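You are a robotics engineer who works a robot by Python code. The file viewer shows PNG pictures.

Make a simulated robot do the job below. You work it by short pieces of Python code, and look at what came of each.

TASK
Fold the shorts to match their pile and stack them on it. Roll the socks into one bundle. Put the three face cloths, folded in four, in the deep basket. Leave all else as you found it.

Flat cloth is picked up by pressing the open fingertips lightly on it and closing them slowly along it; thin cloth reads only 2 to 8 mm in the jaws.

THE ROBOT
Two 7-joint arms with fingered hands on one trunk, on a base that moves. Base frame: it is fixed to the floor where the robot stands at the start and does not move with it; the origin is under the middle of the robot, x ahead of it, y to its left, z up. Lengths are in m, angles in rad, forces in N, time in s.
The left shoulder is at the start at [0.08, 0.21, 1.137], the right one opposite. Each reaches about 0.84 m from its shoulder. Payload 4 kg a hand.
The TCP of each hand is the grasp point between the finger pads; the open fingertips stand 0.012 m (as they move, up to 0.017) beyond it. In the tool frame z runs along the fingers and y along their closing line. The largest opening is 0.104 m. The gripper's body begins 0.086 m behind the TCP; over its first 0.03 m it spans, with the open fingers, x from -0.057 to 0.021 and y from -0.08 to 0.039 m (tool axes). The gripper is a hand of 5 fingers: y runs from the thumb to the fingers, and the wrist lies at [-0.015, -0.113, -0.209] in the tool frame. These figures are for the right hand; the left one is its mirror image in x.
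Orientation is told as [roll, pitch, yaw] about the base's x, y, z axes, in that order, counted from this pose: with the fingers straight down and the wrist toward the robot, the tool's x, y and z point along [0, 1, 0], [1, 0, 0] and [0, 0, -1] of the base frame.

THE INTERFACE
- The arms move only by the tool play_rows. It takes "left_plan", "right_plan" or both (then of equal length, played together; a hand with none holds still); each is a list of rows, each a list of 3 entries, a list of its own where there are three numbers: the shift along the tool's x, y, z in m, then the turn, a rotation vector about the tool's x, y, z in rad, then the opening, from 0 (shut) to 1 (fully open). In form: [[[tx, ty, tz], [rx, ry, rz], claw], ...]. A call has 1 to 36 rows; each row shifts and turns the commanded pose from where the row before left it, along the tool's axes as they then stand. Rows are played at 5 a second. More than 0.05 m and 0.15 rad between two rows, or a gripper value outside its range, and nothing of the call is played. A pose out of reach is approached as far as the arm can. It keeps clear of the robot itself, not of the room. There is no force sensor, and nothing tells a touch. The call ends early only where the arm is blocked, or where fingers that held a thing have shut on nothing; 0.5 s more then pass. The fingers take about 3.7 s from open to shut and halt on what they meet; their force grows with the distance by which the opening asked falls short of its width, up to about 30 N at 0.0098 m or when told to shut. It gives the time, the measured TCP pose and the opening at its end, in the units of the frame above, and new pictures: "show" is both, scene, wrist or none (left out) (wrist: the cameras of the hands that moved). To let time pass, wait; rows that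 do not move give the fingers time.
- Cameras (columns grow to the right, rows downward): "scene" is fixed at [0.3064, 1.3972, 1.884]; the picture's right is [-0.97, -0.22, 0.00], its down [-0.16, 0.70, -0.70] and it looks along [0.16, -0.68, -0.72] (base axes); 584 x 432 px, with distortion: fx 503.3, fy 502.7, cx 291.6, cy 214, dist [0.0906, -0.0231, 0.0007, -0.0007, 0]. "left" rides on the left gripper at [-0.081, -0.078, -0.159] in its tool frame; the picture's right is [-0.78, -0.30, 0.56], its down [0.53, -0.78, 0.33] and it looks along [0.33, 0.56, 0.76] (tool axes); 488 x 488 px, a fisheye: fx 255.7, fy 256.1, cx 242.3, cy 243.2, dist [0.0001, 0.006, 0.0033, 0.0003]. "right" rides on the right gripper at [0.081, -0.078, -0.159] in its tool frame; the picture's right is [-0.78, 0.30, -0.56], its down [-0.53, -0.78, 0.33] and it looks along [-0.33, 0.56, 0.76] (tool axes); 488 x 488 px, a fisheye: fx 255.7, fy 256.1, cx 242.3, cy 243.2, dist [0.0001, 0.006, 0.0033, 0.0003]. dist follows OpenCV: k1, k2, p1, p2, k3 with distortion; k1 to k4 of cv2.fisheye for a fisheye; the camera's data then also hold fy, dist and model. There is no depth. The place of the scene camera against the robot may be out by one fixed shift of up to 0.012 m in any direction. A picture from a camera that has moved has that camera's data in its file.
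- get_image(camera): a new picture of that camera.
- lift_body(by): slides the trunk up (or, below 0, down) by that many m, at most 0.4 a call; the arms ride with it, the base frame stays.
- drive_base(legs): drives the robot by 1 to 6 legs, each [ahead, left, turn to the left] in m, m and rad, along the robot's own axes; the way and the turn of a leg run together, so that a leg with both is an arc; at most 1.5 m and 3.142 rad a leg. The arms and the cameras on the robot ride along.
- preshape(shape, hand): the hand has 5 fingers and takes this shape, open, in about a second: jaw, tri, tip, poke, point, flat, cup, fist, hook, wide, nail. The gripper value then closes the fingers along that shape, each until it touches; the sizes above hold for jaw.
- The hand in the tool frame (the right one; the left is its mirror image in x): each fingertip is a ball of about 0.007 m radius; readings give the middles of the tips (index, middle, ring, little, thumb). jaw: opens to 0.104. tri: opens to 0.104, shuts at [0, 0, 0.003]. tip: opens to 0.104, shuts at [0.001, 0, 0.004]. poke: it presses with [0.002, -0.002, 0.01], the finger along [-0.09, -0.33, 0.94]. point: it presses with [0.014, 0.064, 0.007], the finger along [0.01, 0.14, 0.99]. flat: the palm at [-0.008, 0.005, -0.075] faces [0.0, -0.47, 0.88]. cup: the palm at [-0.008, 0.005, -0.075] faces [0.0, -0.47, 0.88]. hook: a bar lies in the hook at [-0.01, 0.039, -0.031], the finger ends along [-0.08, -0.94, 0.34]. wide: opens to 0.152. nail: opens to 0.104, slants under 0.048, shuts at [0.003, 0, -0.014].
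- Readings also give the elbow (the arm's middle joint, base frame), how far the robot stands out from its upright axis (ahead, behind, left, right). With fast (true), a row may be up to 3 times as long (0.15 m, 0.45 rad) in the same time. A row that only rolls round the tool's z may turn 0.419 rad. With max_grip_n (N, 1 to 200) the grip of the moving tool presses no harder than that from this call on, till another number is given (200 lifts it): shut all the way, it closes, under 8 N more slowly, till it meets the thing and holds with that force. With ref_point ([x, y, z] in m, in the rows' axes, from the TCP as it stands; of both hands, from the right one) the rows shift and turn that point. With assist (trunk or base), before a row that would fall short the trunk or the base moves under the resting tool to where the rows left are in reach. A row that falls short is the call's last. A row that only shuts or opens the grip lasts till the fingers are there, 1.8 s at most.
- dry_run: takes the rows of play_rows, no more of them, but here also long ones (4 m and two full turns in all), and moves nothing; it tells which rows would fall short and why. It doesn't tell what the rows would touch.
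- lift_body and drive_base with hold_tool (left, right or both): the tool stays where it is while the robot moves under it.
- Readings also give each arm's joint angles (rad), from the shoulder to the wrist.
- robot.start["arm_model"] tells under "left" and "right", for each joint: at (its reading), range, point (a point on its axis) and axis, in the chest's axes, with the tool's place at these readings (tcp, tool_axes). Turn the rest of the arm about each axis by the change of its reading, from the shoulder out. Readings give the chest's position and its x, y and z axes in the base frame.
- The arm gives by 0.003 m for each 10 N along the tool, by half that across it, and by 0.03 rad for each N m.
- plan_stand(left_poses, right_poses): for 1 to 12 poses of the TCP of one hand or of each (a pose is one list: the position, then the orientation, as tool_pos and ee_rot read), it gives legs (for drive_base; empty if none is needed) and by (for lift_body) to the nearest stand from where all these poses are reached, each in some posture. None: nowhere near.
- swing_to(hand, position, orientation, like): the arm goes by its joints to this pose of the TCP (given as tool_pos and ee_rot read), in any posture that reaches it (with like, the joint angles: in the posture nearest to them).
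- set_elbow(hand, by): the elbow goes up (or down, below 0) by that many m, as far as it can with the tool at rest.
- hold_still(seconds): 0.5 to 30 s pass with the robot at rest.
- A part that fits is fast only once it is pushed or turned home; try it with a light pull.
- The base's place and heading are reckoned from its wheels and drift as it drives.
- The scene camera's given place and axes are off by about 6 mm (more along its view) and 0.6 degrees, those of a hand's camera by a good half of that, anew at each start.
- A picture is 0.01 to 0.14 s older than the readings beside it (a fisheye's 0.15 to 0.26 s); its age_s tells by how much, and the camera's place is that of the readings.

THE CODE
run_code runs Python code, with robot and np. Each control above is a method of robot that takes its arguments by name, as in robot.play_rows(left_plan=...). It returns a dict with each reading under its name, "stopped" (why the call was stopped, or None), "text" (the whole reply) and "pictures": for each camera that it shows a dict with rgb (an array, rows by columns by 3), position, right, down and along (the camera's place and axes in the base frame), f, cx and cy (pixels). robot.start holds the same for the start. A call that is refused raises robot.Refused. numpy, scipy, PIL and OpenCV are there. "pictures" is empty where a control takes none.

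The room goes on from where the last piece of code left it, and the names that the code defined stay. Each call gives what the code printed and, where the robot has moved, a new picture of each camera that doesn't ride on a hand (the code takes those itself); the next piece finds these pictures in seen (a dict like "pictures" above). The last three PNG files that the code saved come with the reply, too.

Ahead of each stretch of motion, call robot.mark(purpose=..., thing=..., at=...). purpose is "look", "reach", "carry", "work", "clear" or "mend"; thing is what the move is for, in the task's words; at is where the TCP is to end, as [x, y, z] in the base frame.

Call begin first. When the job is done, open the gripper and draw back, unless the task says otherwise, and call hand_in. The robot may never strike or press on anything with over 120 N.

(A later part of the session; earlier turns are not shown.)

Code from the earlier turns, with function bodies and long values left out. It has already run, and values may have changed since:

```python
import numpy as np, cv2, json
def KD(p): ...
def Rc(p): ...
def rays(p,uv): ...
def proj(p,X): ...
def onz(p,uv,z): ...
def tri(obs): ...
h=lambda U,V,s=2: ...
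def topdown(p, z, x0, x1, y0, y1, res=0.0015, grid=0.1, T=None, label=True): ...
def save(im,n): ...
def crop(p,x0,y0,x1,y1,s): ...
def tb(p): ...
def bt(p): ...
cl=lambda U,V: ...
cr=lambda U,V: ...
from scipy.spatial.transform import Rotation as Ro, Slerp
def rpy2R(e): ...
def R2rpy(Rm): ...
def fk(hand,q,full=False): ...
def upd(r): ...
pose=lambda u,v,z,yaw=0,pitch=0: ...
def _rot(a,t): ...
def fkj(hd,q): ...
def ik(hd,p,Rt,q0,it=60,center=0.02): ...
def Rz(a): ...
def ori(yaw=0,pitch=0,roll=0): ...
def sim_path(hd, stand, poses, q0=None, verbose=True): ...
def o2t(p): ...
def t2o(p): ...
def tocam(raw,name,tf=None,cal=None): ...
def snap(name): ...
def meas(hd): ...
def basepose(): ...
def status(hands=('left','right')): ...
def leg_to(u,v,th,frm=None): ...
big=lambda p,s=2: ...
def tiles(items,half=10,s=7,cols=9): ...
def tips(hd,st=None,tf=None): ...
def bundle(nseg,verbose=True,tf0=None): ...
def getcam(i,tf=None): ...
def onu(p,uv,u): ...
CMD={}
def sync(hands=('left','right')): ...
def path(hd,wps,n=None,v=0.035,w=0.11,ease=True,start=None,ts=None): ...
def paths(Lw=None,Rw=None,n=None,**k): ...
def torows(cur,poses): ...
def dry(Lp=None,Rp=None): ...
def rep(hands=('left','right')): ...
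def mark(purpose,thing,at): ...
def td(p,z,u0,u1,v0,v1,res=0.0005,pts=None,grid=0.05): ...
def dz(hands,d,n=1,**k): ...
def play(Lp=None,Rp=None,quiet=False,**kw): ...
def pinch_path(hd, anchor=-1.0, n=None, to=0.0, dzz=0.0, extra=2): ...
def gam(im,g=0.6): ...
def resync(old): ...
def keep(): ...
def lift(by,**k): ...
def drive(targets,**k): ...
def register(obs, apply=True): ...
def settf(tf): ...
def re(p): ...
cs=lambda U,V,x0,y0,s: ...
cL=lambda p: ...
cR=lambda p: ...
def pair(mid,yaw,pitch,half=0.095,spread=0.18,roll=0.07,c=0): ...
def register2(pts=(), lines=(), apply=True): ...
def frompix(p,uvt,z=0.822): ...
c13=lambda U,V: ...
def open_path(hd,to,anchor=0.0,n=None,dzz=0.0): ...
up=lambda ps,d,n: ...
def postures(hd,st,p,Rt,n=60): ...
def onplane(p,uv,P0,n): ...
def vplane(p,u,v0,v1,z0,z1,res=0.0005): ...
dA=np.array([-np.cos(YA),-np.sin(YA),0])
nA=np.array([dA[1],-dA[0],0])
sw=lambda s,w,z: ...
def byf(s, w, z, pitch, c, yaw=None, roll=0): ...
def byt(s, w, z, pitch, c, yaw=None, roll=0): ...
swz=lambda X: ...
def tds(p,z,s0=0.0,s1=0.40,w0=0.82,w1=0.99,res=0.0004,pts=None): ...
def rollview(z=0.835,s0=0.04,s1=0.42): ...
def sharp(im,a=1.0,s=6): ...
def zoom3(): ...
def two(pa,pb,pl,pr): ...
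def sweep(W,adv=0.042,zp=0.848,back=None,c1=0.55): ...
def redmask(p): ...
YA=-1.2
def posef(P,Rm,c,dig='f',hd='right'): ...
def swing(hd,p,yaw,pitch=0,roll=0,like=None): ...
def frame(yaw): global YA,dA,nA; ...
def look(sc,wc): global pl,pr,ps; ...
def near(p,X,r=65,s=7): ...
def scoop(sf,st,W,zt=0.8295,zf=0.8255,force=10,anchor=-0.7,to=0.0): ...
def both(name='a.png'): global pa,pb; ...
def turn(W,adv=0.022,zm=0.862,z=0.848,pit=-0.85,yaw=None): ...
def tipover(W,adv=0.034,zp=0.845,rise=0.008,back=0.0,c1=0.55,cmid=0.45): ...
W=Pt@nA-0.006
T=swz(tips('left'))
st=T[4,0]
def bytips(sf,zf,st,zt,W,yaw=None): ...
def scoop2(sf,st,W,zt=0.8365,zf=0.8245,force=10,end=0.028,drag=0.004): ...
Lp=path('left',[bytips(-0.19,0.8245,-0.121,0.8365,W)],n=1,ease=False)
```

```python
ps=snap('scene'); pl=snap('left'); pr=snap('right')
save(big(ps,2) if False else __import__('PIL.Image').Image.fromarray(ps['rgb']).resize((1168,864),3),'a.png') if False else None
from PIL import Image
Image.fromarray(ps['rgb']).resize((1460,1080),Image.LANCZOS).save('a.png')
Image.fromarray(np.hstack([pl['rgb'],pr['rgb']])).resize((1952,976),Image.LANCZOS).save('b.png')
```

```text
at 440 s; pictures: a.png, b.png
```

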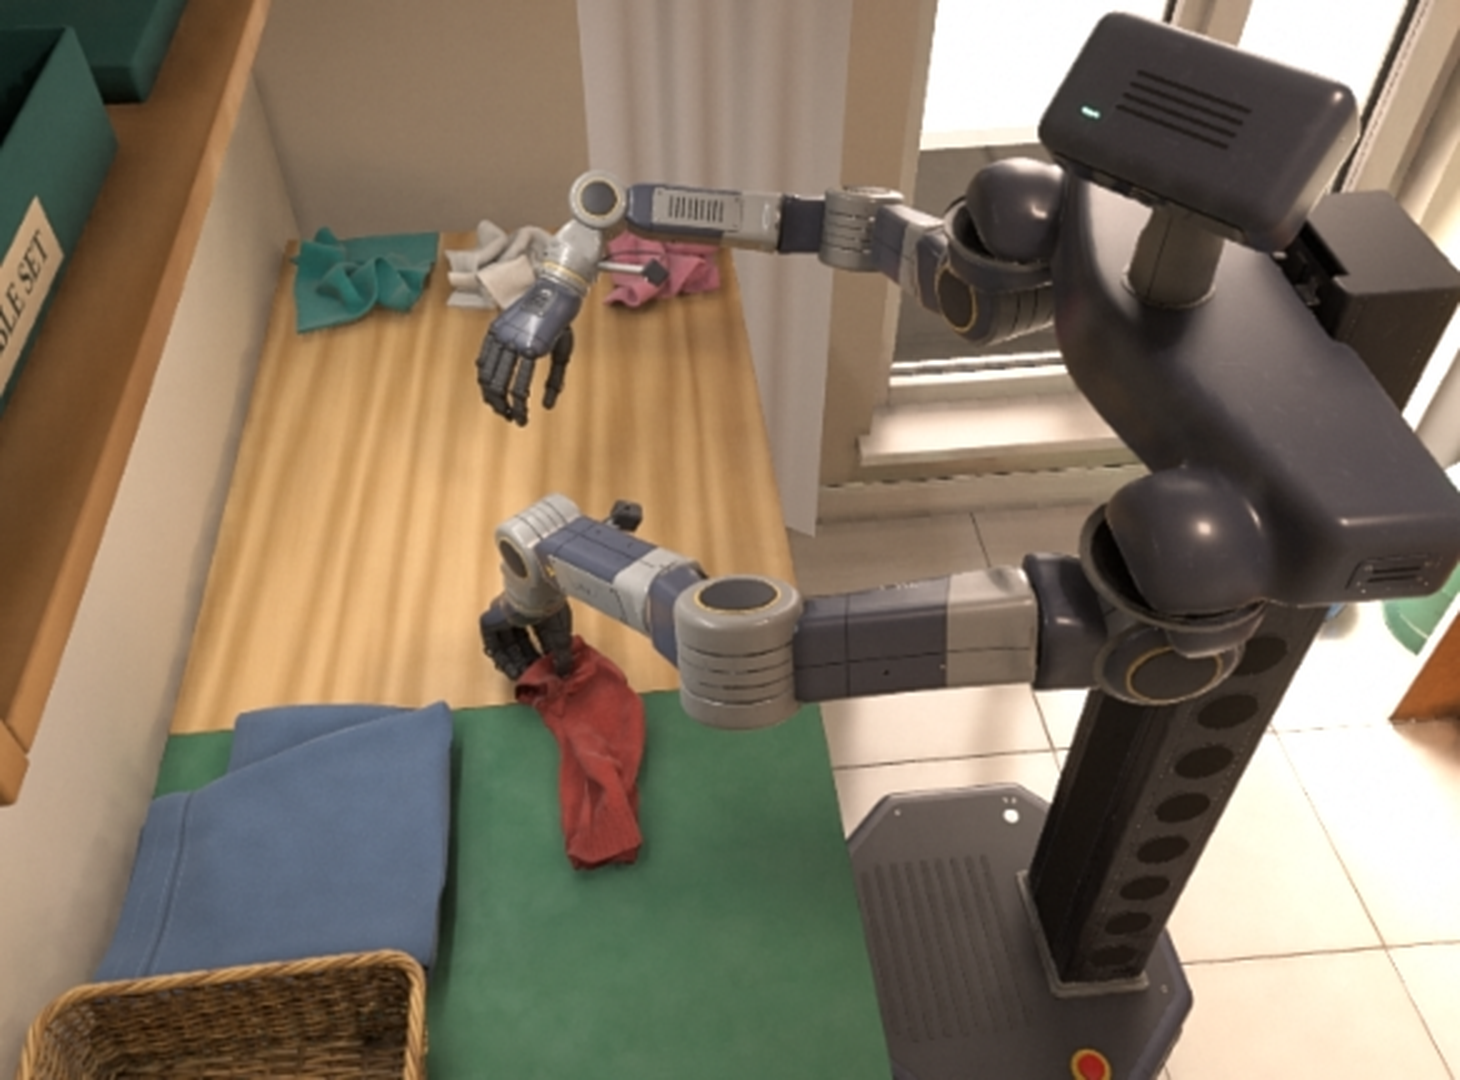

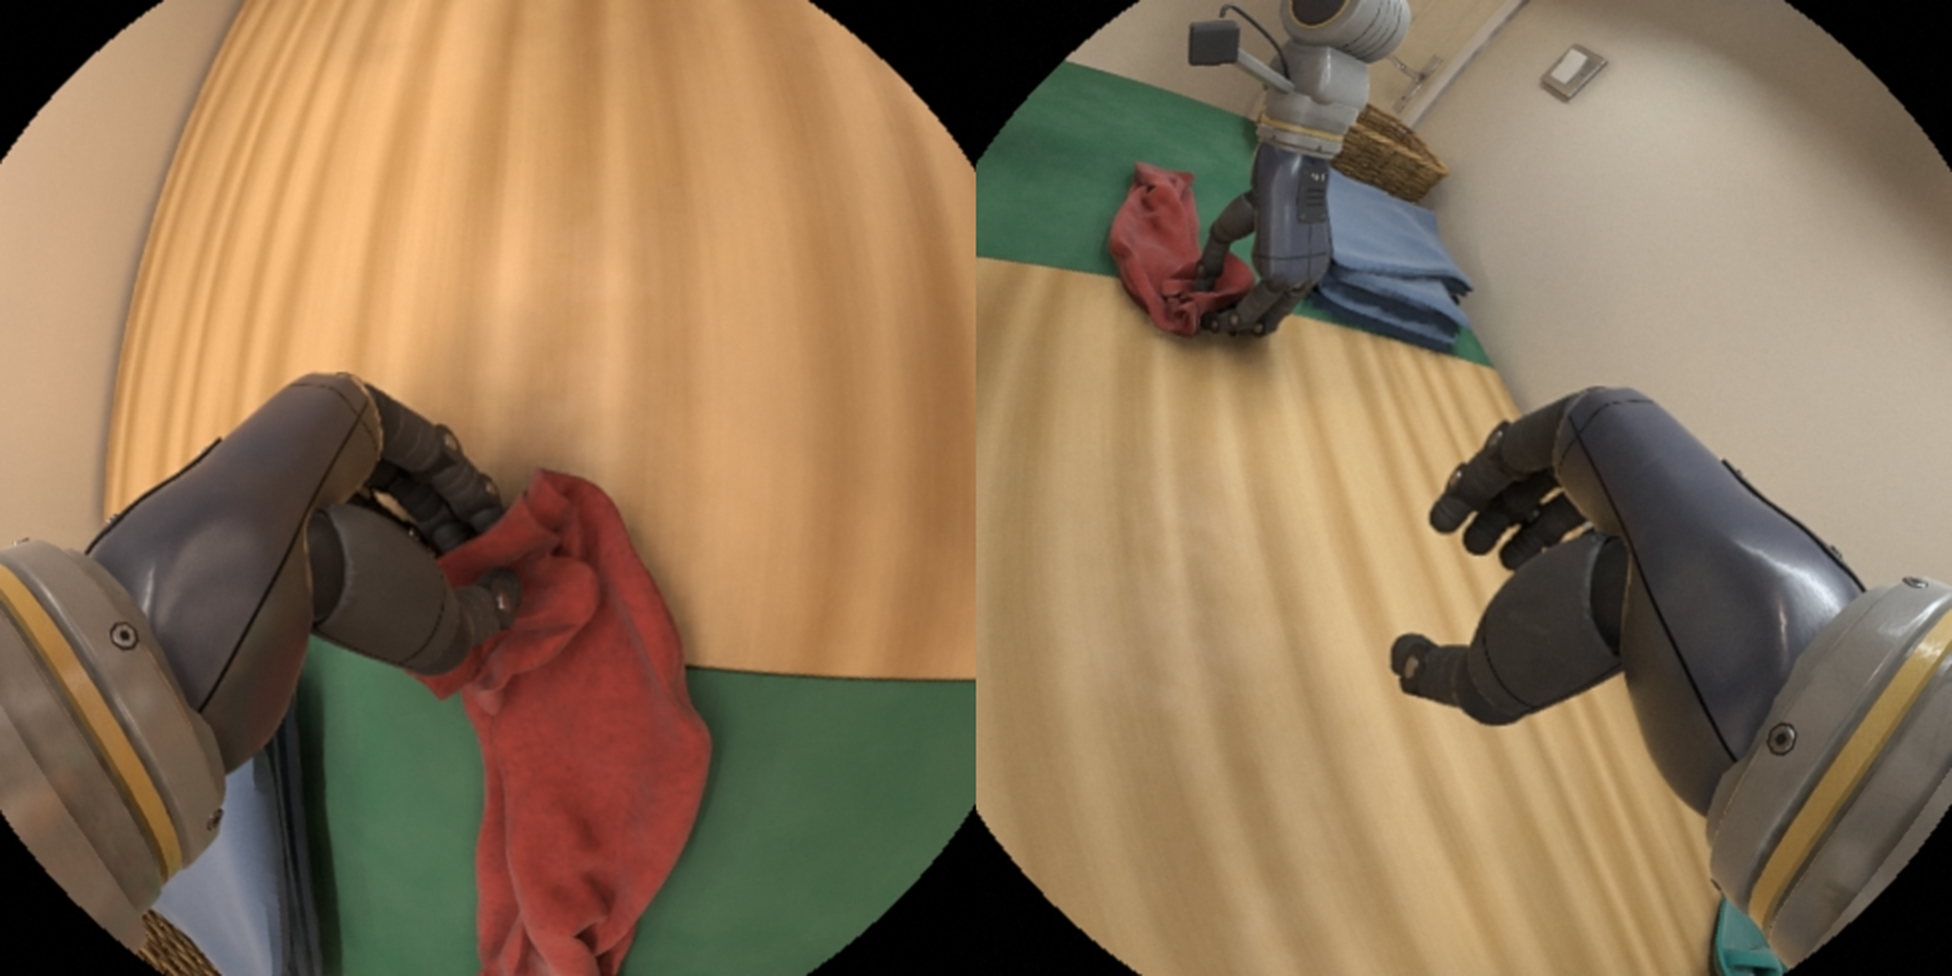

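```python
print(dA,nA, swz(tips('left')))
```

```text
[-0.5653  0.8249  0.    ] [0.8249 0.5653 0.    ] [[-0.153  0.889  0.828]
 [-0.154  0.906  0.828]
 [-0.152  0.923  0.831]
 [-0.158  0.938  0.842]
 [-0.133  0.894  0.838]]
at 440 s; pictures: none, as the robot has not moved
```

```python
mark('work','socks',sw(-0.11,W,0.85))
turn(W,adv=0.03,zm=0.866,z=0.850)
both()
```

```text
DRY: every row is in reach
Traceback (most recent call last):
  File "code148", line 3, in <module>
    turn(W,adv=0.03,zm=0.866,z=0.850)
    ~~~~^^^^^^^^^^^^^^^^^^^^^^^^^^^^^
  File "code138", line 4, in turn
    if dry(Lp,None): play(Lp,None)
                     ~~~~^^^^^^^^^
  File "code18", line 8, in play
    assert len(ps)==n and mx<=(0.15 if kw.get('fast') else 0.05) and mr<=(0.45 if kw.get('fast') else 0.15),(hd,len(ps),n,mx,mr)
           ^^^^^^^^^^^^^^^^^^^^^^^^^^^^^^^^^^^^^^^^^^^^^^^^^^^^^^^^^^^^^^^^^^^^^^^^^^^^^^^^^^^^^^^^^^^^^^^^
AssertionError: ('left', 12, 12, np.float64(0.009837841392692248), np.float64(0.16351753569362734))
at 440 s; pictures: scene
```

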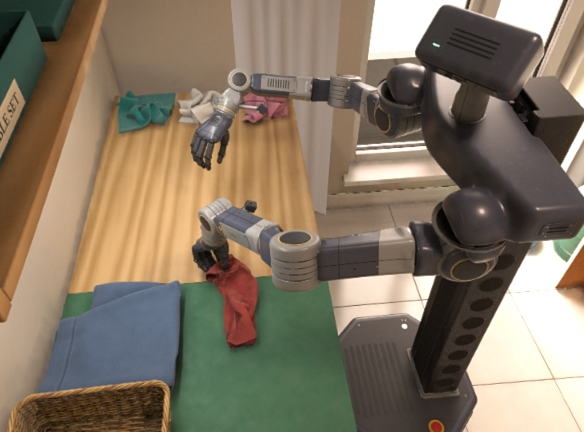

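```python
def turn(W,adv=0.022,zm=0.862,z=0.848,pit=-0.85,yaw=None,W1=None):
    s0=CMD['left'][0]@dA; y1=YA if yaw is None else yaw; p0=Ro.from_matrix(CMD['left'][1]@ori().T).as_euler('xyz')[1]; W1=W if W1 is None else W1
    Lp=path('left',[(sw(s0-0.004,W,zm-0.004),ori(YA,p0+0.35*(pit-p0),0),0),(sw(s0+0.45*adv,(W+W1)/2,zm),ori((YA+y1)/2,p0+0.8*(pit-p0),0),0),(sw(s0+adv,W1,z),ori(y1,pit,0),0)],n=int(3+(p0-pit)*9.5),ts=[0.36,0.74,1])
    if dry(Lp,None): play(Lp,None)
    print(swz(tips('left'))[[0,1,4]])
turn(W,adv=0.03,zm=0.866,z=0.850)
both()
```

```text
DRY: every row is in reach
l t=443.4 p [0.8006 0.4157 0.8501] d(mm) [-1.3  0.5  0.1] dR [0.001 0.002 0.002] gap 0.0112 tipz [0.8499 0.8501 0.8484 0.8587 0.8373] elb [0.5  0.84 0.99]
[[-0.121  0.889  0.857]
 [-0.121  0.907  0.857]
 [-0.106  0.896  0.844]]
at 444 s; pictures: scene, a.png
```

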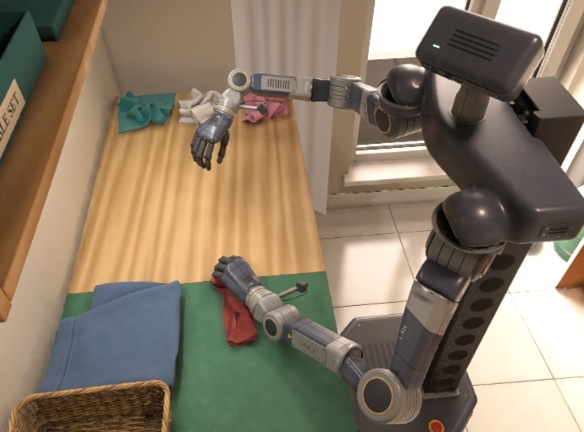

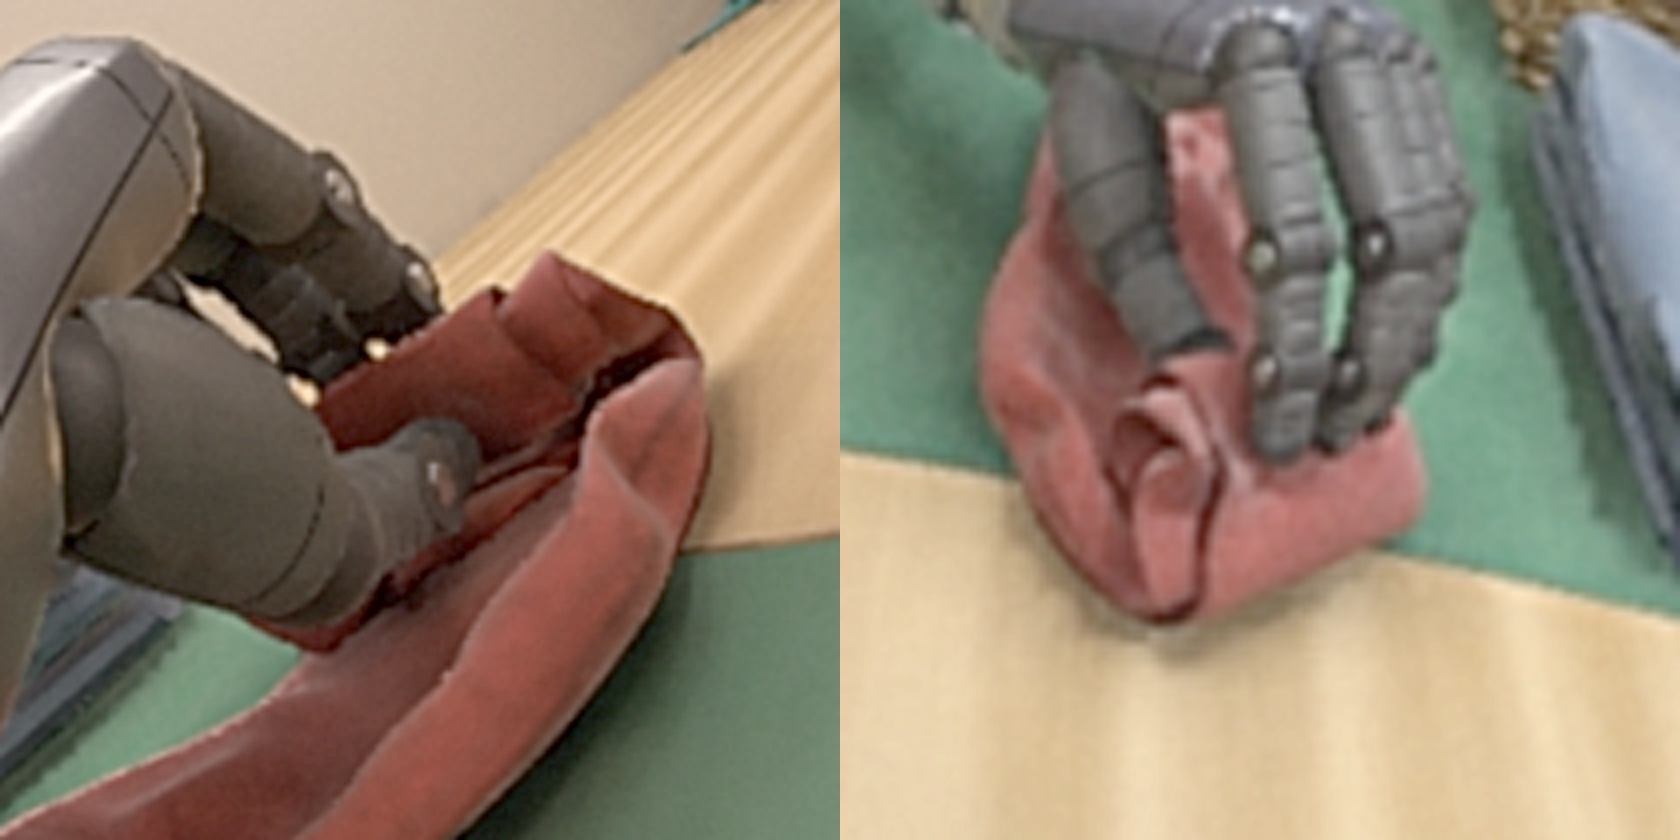

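```python
tipover(W,adv=0.036,zp=0.847)
look(-0.12,W)
```

```text
DRY: every row is in reach
l t=451.1 p [0.7988 0.417  0.8903] d(mm) [-1.6 -0.3 -1.1] dR [ 0.001  0.003 -0.003] gap 0.0561 tipz [0.8746 0.8745 0.8788 0.8905 0.8844] elb [0.64 0.74 1.25]
at 451 s; pictures: scene, a.png, b.png
```

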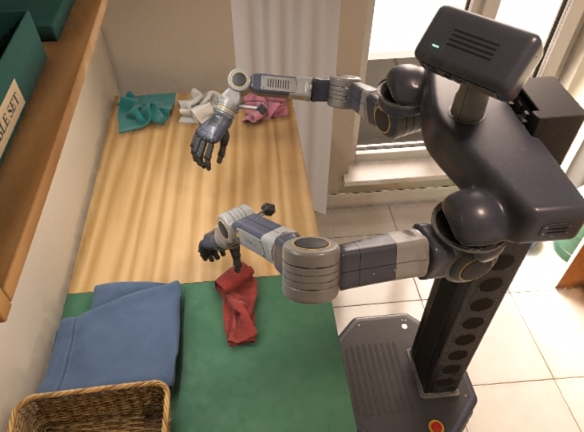

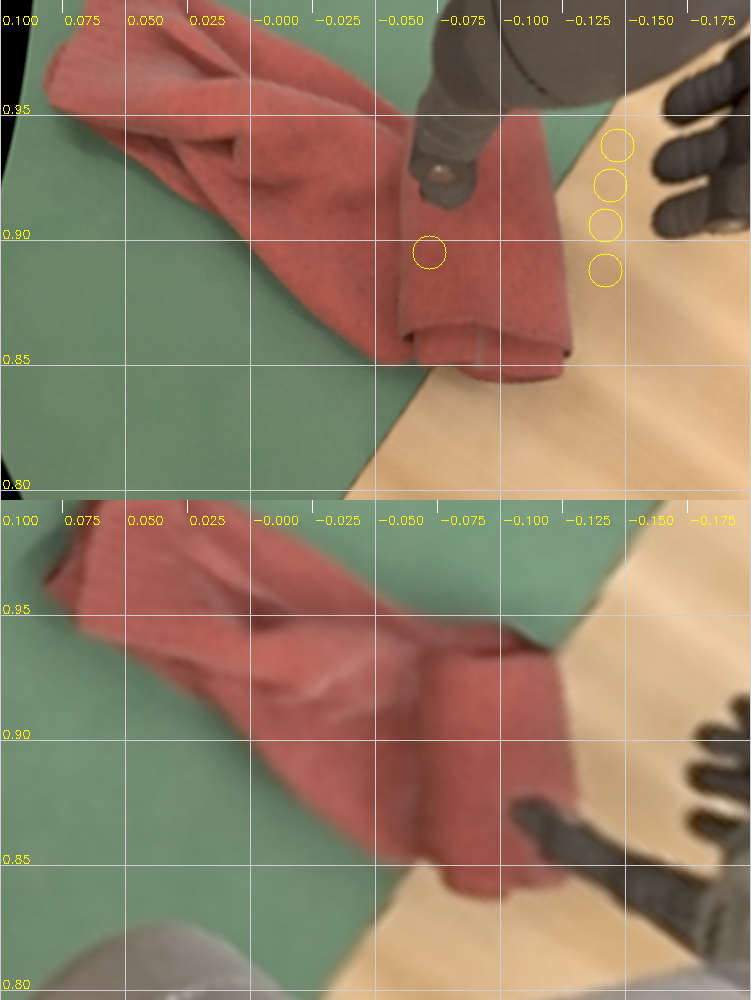

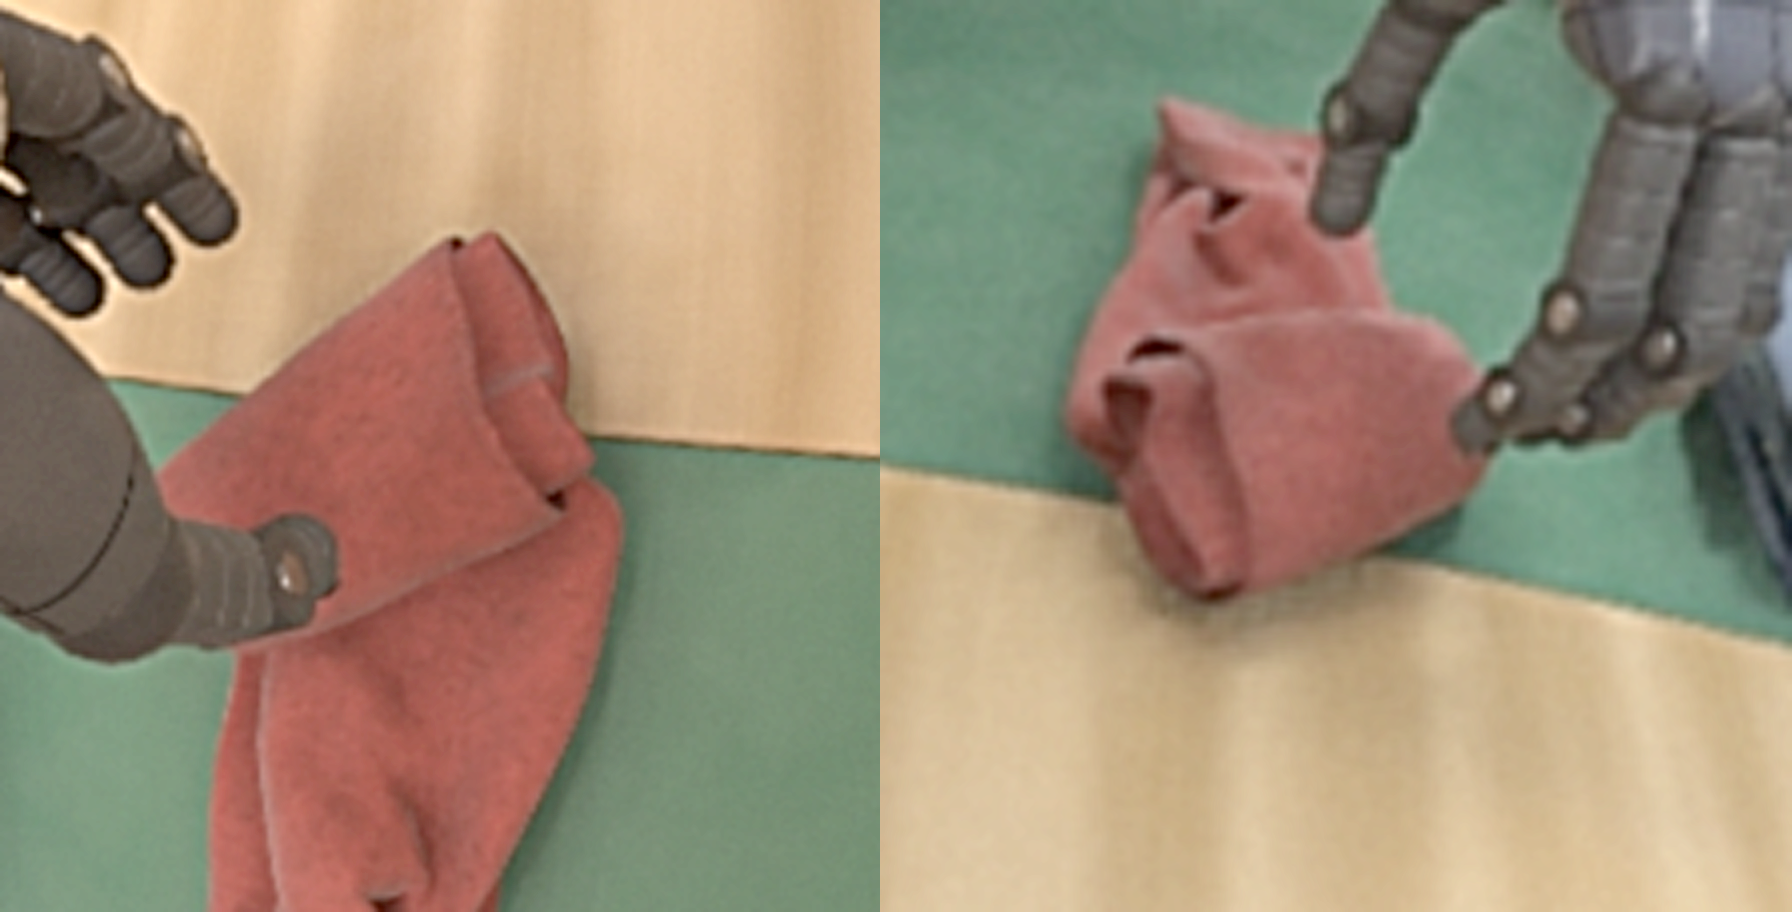

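```python
uv=np.array(proj(pr,sw(-0.12+0.02,W,0.84)[None]))[0].astype(int); x0=max(0,uv[0]-65); y0=max(0,uv[1]-65)
Lq=lambda x,y:(190+(x+0.5)/4-0.5,190+(y+0.5)/4-0.5); Rq=lambda x,y:(x0+(x-880+0.5)/7.015-0.5,y0+(y+0.5)/7.015-0.5)
for a,b in [((560,512),(1135,350)),((455,243),(1240,590)),((492,235),(1205,597)),((592,462),(1105,382)),((622,515),(1068,420)),((490,390),(1215,385))]:
    X,e=tri([(pl,Lq(*a)),(pr,Rq(*b))]); print(swz(X),X.round(3),e)
save(np.hstack([gam(td(ps,0.83,0.68,0.90,0.34,0.68,res=0.0004),0.7),gam(td(pl,0.83,0.68,0.90,0.34,0.68,res=0.0004),0.7)]),'a.png')
```

```text
[-0.059  0.858  0.85 ] [0.741 0.436 0.85 ] [0.0007, 0.0007]
[-0.126  0.853  0.832] [0.775 0.379 0.832] [0.0022, 0.0022]
[-0.123  0.845  0.831] [0.767 0.376 0.831] [0.0018, 0.0018]
[-0.065  0.848  0.847] [0.736 0.425 0.847] [0.0012, 0.0012]
[-0.053  0.85   0.828] [0.731 0.436 0.828] [0.0011, 0.0011]
[-0.087  0.858  0.859] [0.757 0.413 0.859] [0.0003, 0.0003]
at 451 s; pictures: a.png
```

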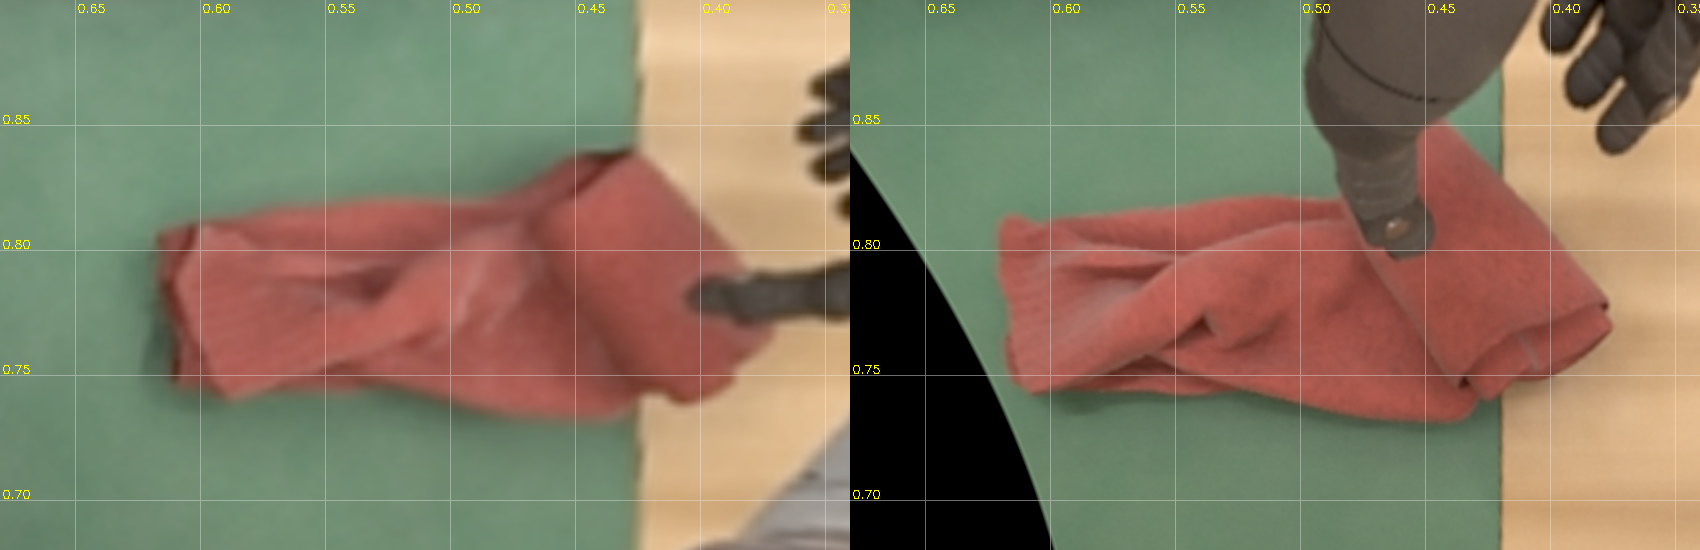

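```python
W=0.889
g=bytips(-0.143,0.8245,-0.084,0.8395,W); g1=bytips(-0.145,0.842,-0.082,0.862,W)
mark('work','socks',g[0])
Lp=path('left',[g1,g],n=8,ts=[0.5,1]); 
if dry(Lp,None):
    play(Lp,None); print(swz(tips('left'))[[0,1,4]])
    scoop2(-0.143,-0.084,W,zt=0.8395,zf=0.8245,force=10,end=0.032,drag=0.003)
both()
```

```text
DRY: every row is in reach
l t=453.1 p [0.7977 0.4067 0.8387] d(mm) [-0.6 -1.   2.9] dR [-0.001 -0.003 -0.002] gap 0.0455 tipz [0.8208 0.8205 0.8256 0.8355 0.8363] elb [0.65 0.7  1.21]
[[-0.142  0.882  0.828]
 [-0.144  0.899  0.828]
 [-0.083  0.887  0.843]]
l t=456.1 p [0.7911 0.4153 0.8368] d(mm) [-1.6 -0.6  2.3] dR [ 0.    -0.003  0.002] gap 0.0168 tipz [0.8231 0.822  0.8247 0.8367 0.8332] elb [0.65 0.68 1.21]
[[-0.115  0.882  0.83 ]
 [-0.116  0.898  0.829]
 [-0.092  0.888  0.84 ]]
at 456 s; pictures: scene, a.png
```

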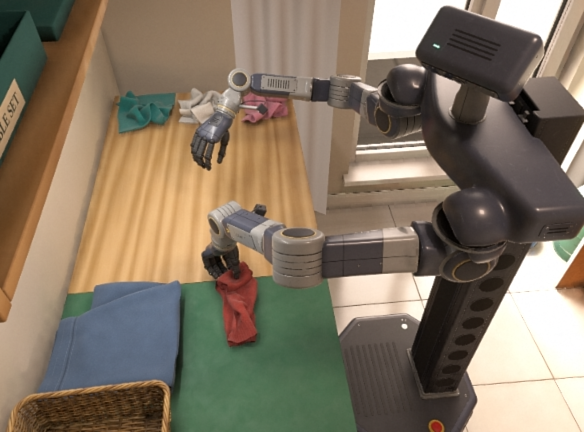

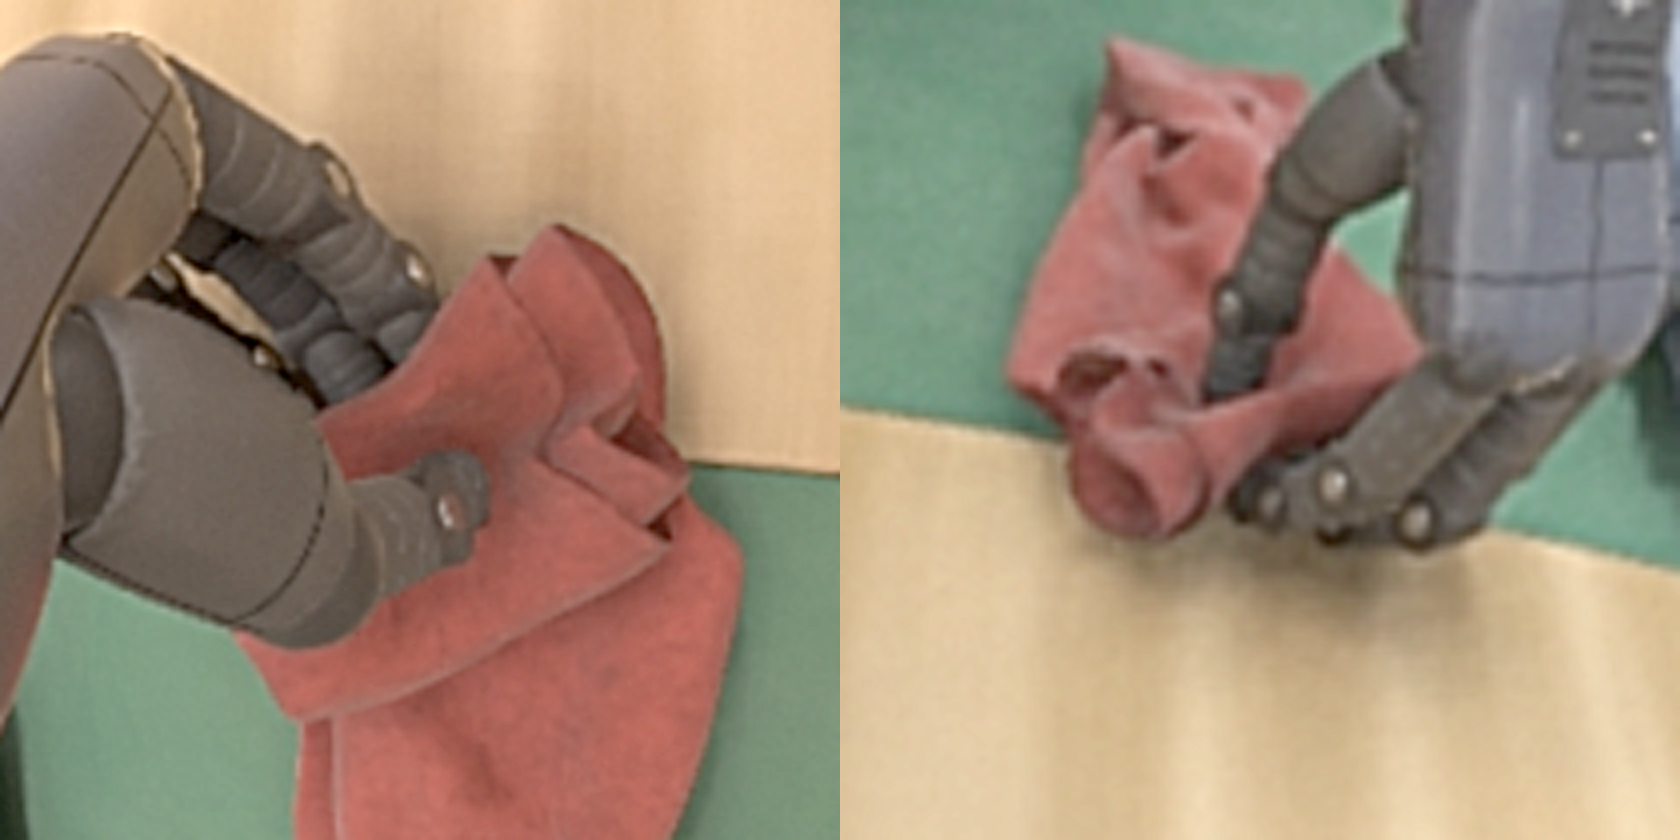

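```python
mark('work','socks',(0.783,0.448,0.853))
turn(W,adv=0.031,zm=0.869,z=0.853,yaw=-1.40,W1=0.899)
frame(-1.40); W=float(CMD['left'][0]@nA); print(W,swz(tips('left')))
both()
```

```text
DRY: every row is in reach
l t=460.1 p [0.782  0.4477 0.8533] d(mm) [-1.4  0.5  0.3] dR [-0.     0.003 -0.003] gap 0.0125 tipz [0.8538 0.8536 0.8528 0.8612 0.837 ] elb [0.6  0.83 1.12]
[[-0.081  0.888  0.861]
 [-0.087  0.903  0.861]
 [-0.068  0.901  0.844]]
0.8479956175716613 [[0.296 0.841 0.861]
 [0.297 0.857 0.861]
 [0.302 0.874 0.86 ]
 [0.31  0.89  0.868]
 [0.313 0.847 0.844]]
at 460 s; pictures: scene, a.png
```

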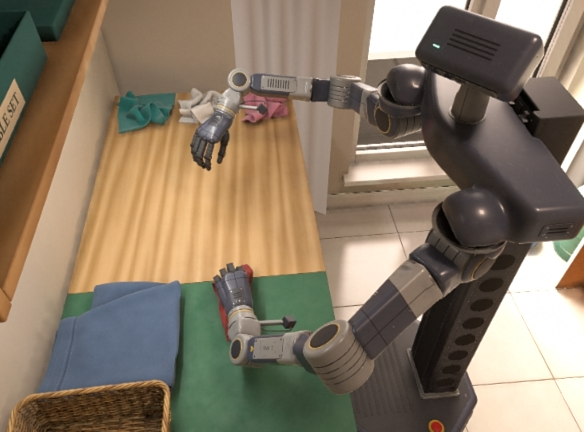

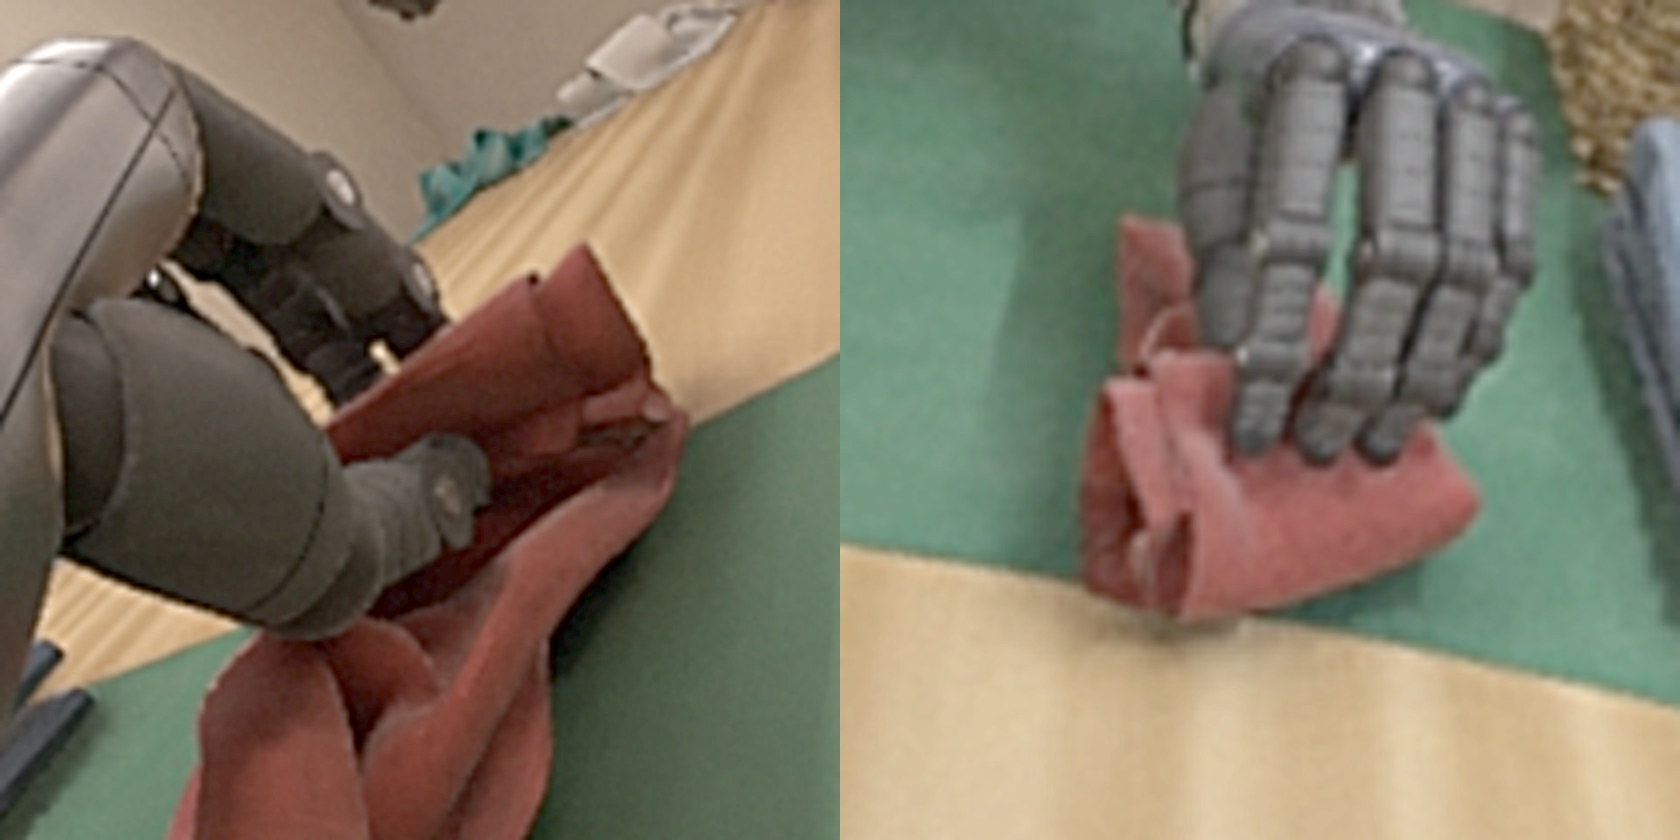

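```python
tipover(W,adv=0.036,zp=0.850)
look(0.28,W)
```

```text
DRY: every row is in reach
l t=465.4 p [0.7814 0.449  0.894 ] d(mm) [-1.7  0.1 -0.4] dR [ 0.004 -0.001  0.002] gap 0.0571 tipz [0.8791 0.8799 0.8819 0.8945 0.8891] elb [0.63 0.73 1.29]
at 466 s; pictures: scene, a.png, b.png
```

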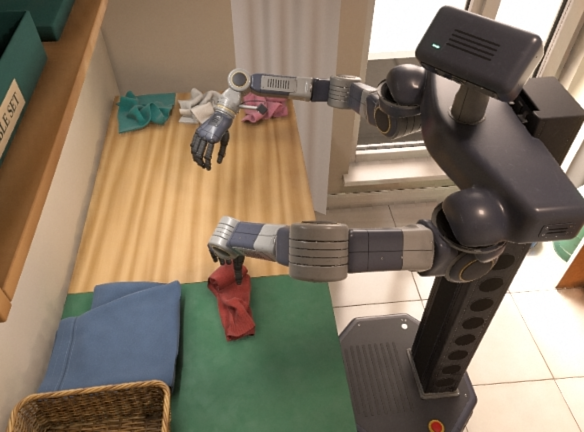

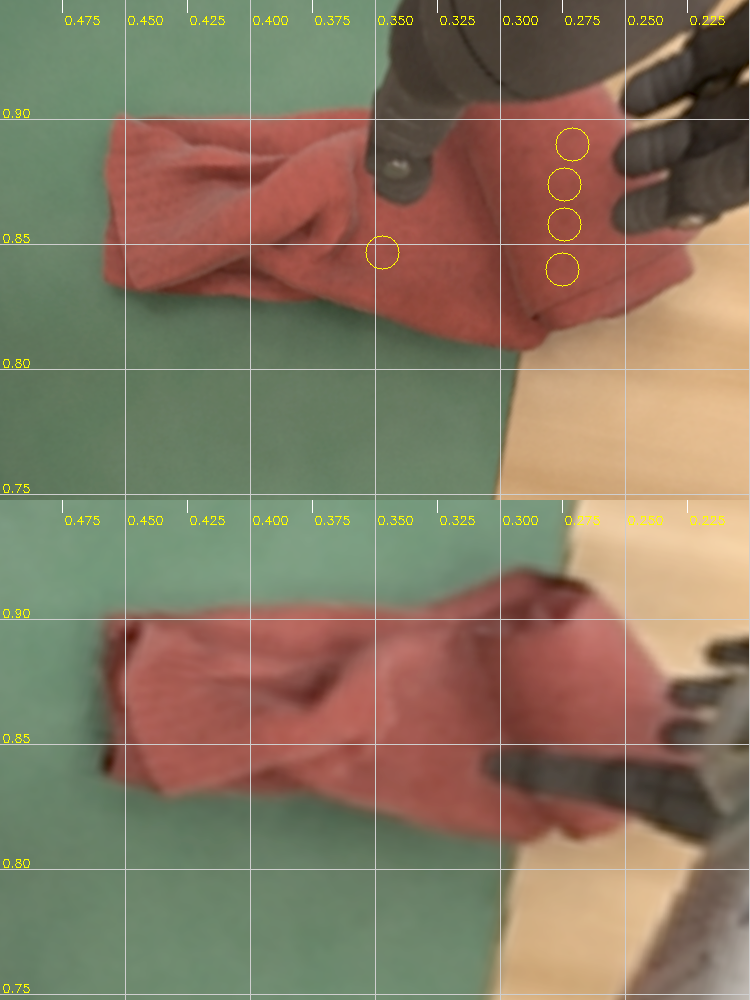

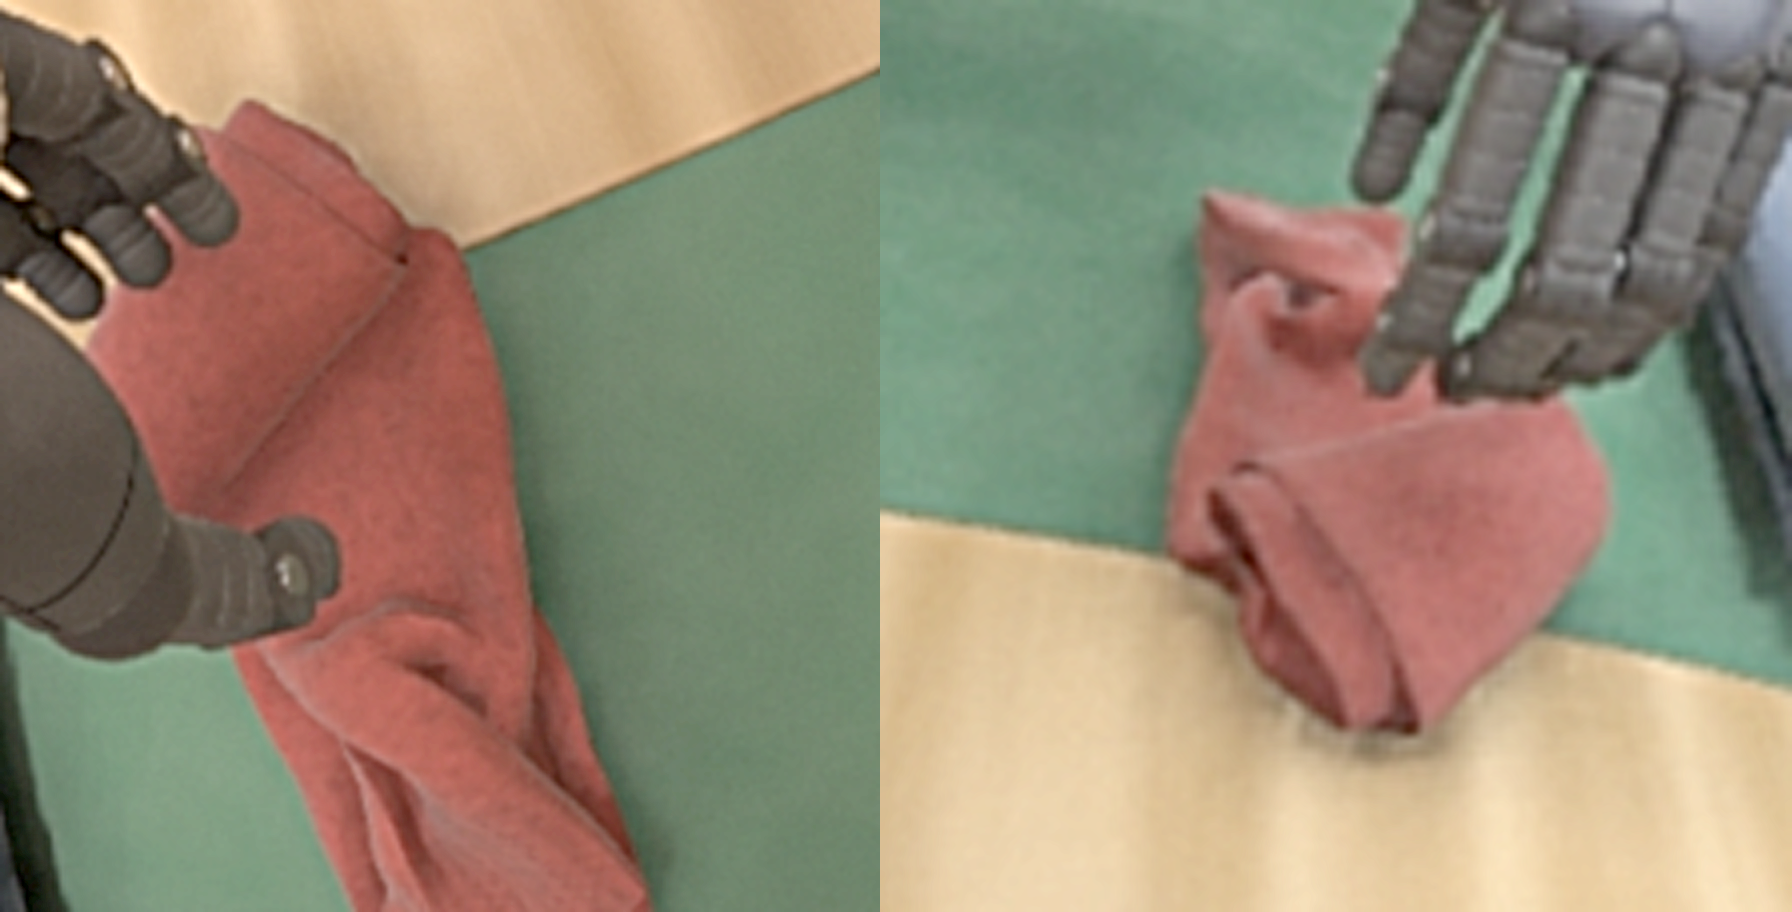

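```python
uv=np.array(proj(pr,sw(0.28+0.02,W,0.84)[None]))[0].astype(int); x0=max(0,uv[0]-65); y0=max(0,uv[1]-65)
frame(-1.05)
for a,b in [((403,260),(1240,468)),((245,102),(1350,722)),((410,228),(1212,492)),((445,235),(1175,555)),((205,130),(1415,725))]:
    X,e=tri([(pl,Lq(*a)),(pr,Rq(*b))]); print(swz(X),X.round(3),e)
print(swz(tips('left')))
save(gam(np.vstack([tds(pl,0.835,-0.12,0.18,0.78,0.98),tds(ps,0.835,-0.12,0.18,0.78,0.98)]),0.7),'a.png')
```

```text
[-0.009  0.869  0.843] [0.758 0.425 0.843] [0.0006, 0.0006]
[-0.081  0.865  0.828] [0.79  0.36  0.828] [0.001, 0.001]
[-0.013  0.861  0.84 ] [0.754 0.417 0.84 ] [0.0007, 0.0007]
[-0.012  0.858  0.822] [0.75  0.416 0.822] [0.001, 0.001]
[-0.086  0.879  0.828] [0.805 0.362 0.828] [0.0004, 0.0004]
[[-0.03   0.884  0.886]
 [-0.037  0.9    0.887]
 [-0.042  0.915  0.889]
 [-0.051  0.928  0.901]
 [ 0.036  0.914  0.896]]
at 466 s; pictures: a.png
```

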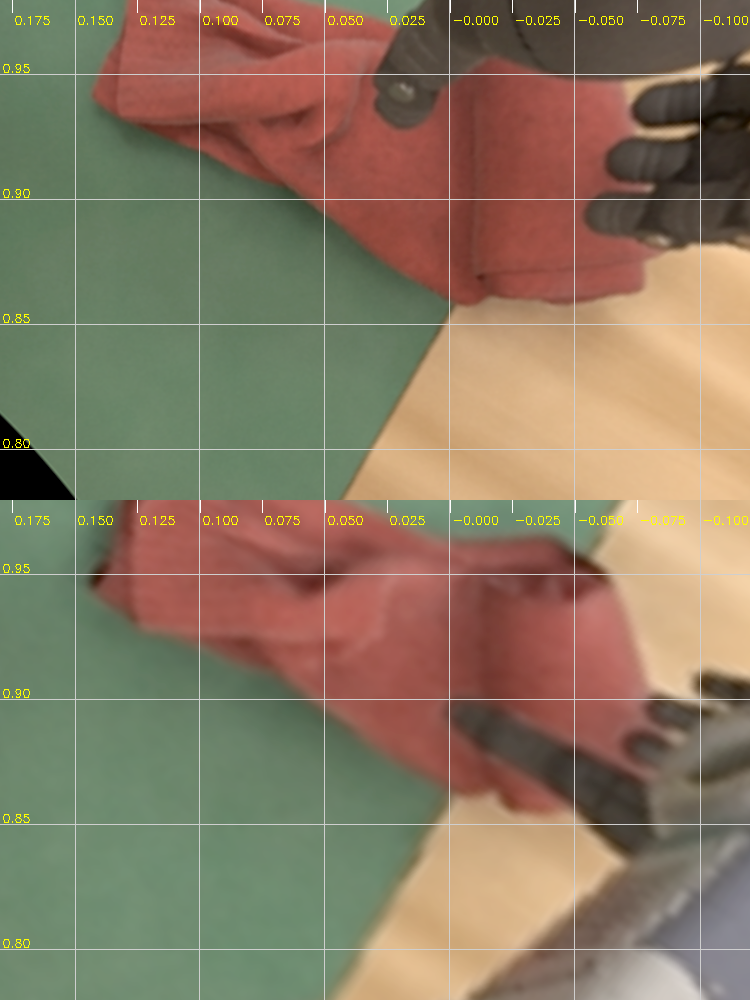

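```python
W=0.905
g=bytips(-0.098,0.8245,-0.034,0.8395,W); g1=bytips(-0.098,0.868,-0.030,0.882,W)
mark('mend','socks',g[0])
Lp=path('left',[g1,g],n=11,ts=[0.5,1]); 
if dry(Lp,None):
    play(Lp,None); print(swz(tips('left'))[[0,1,4]])
    scoop2(-0.098,-0.034,W,zt=0.8395,zf=0.8245,force=10,end=0.030,drag=0.003)
both()
```

```text
DRY: every row is in reach
l t=468.4 p [0.8184 0.3908 0.8388] d(mm) [-0.2 -1.1  3. ] dR [-0.002 -0.003  0.002] gap 0.0508 tipz [0.8202 0.8205 0.8234 0.8349 0.837 ] elb [0.65 0.64 1.25]
[[-0.098  0.899  0.827]
 [-0.099  0.915  0.828]
 [-0.035  0.904  0.844]]
l t=471.8 p [0.811  0.402  0.8364] d(mm) [-0.9 -1.4  1.9] dR [-0.003  0.001 -0.002] gap 0.0158 tipz [0.8217 0.8214 0.8258 0.8358 0.8322] elb [0.65 0.63 1.23]
[[-0.066  0.898  0.829]
 [-0.065  0.914  0.828]
 [-0.043  0.903  0.839]]
at 472 s; pictures: scene, a.png
```

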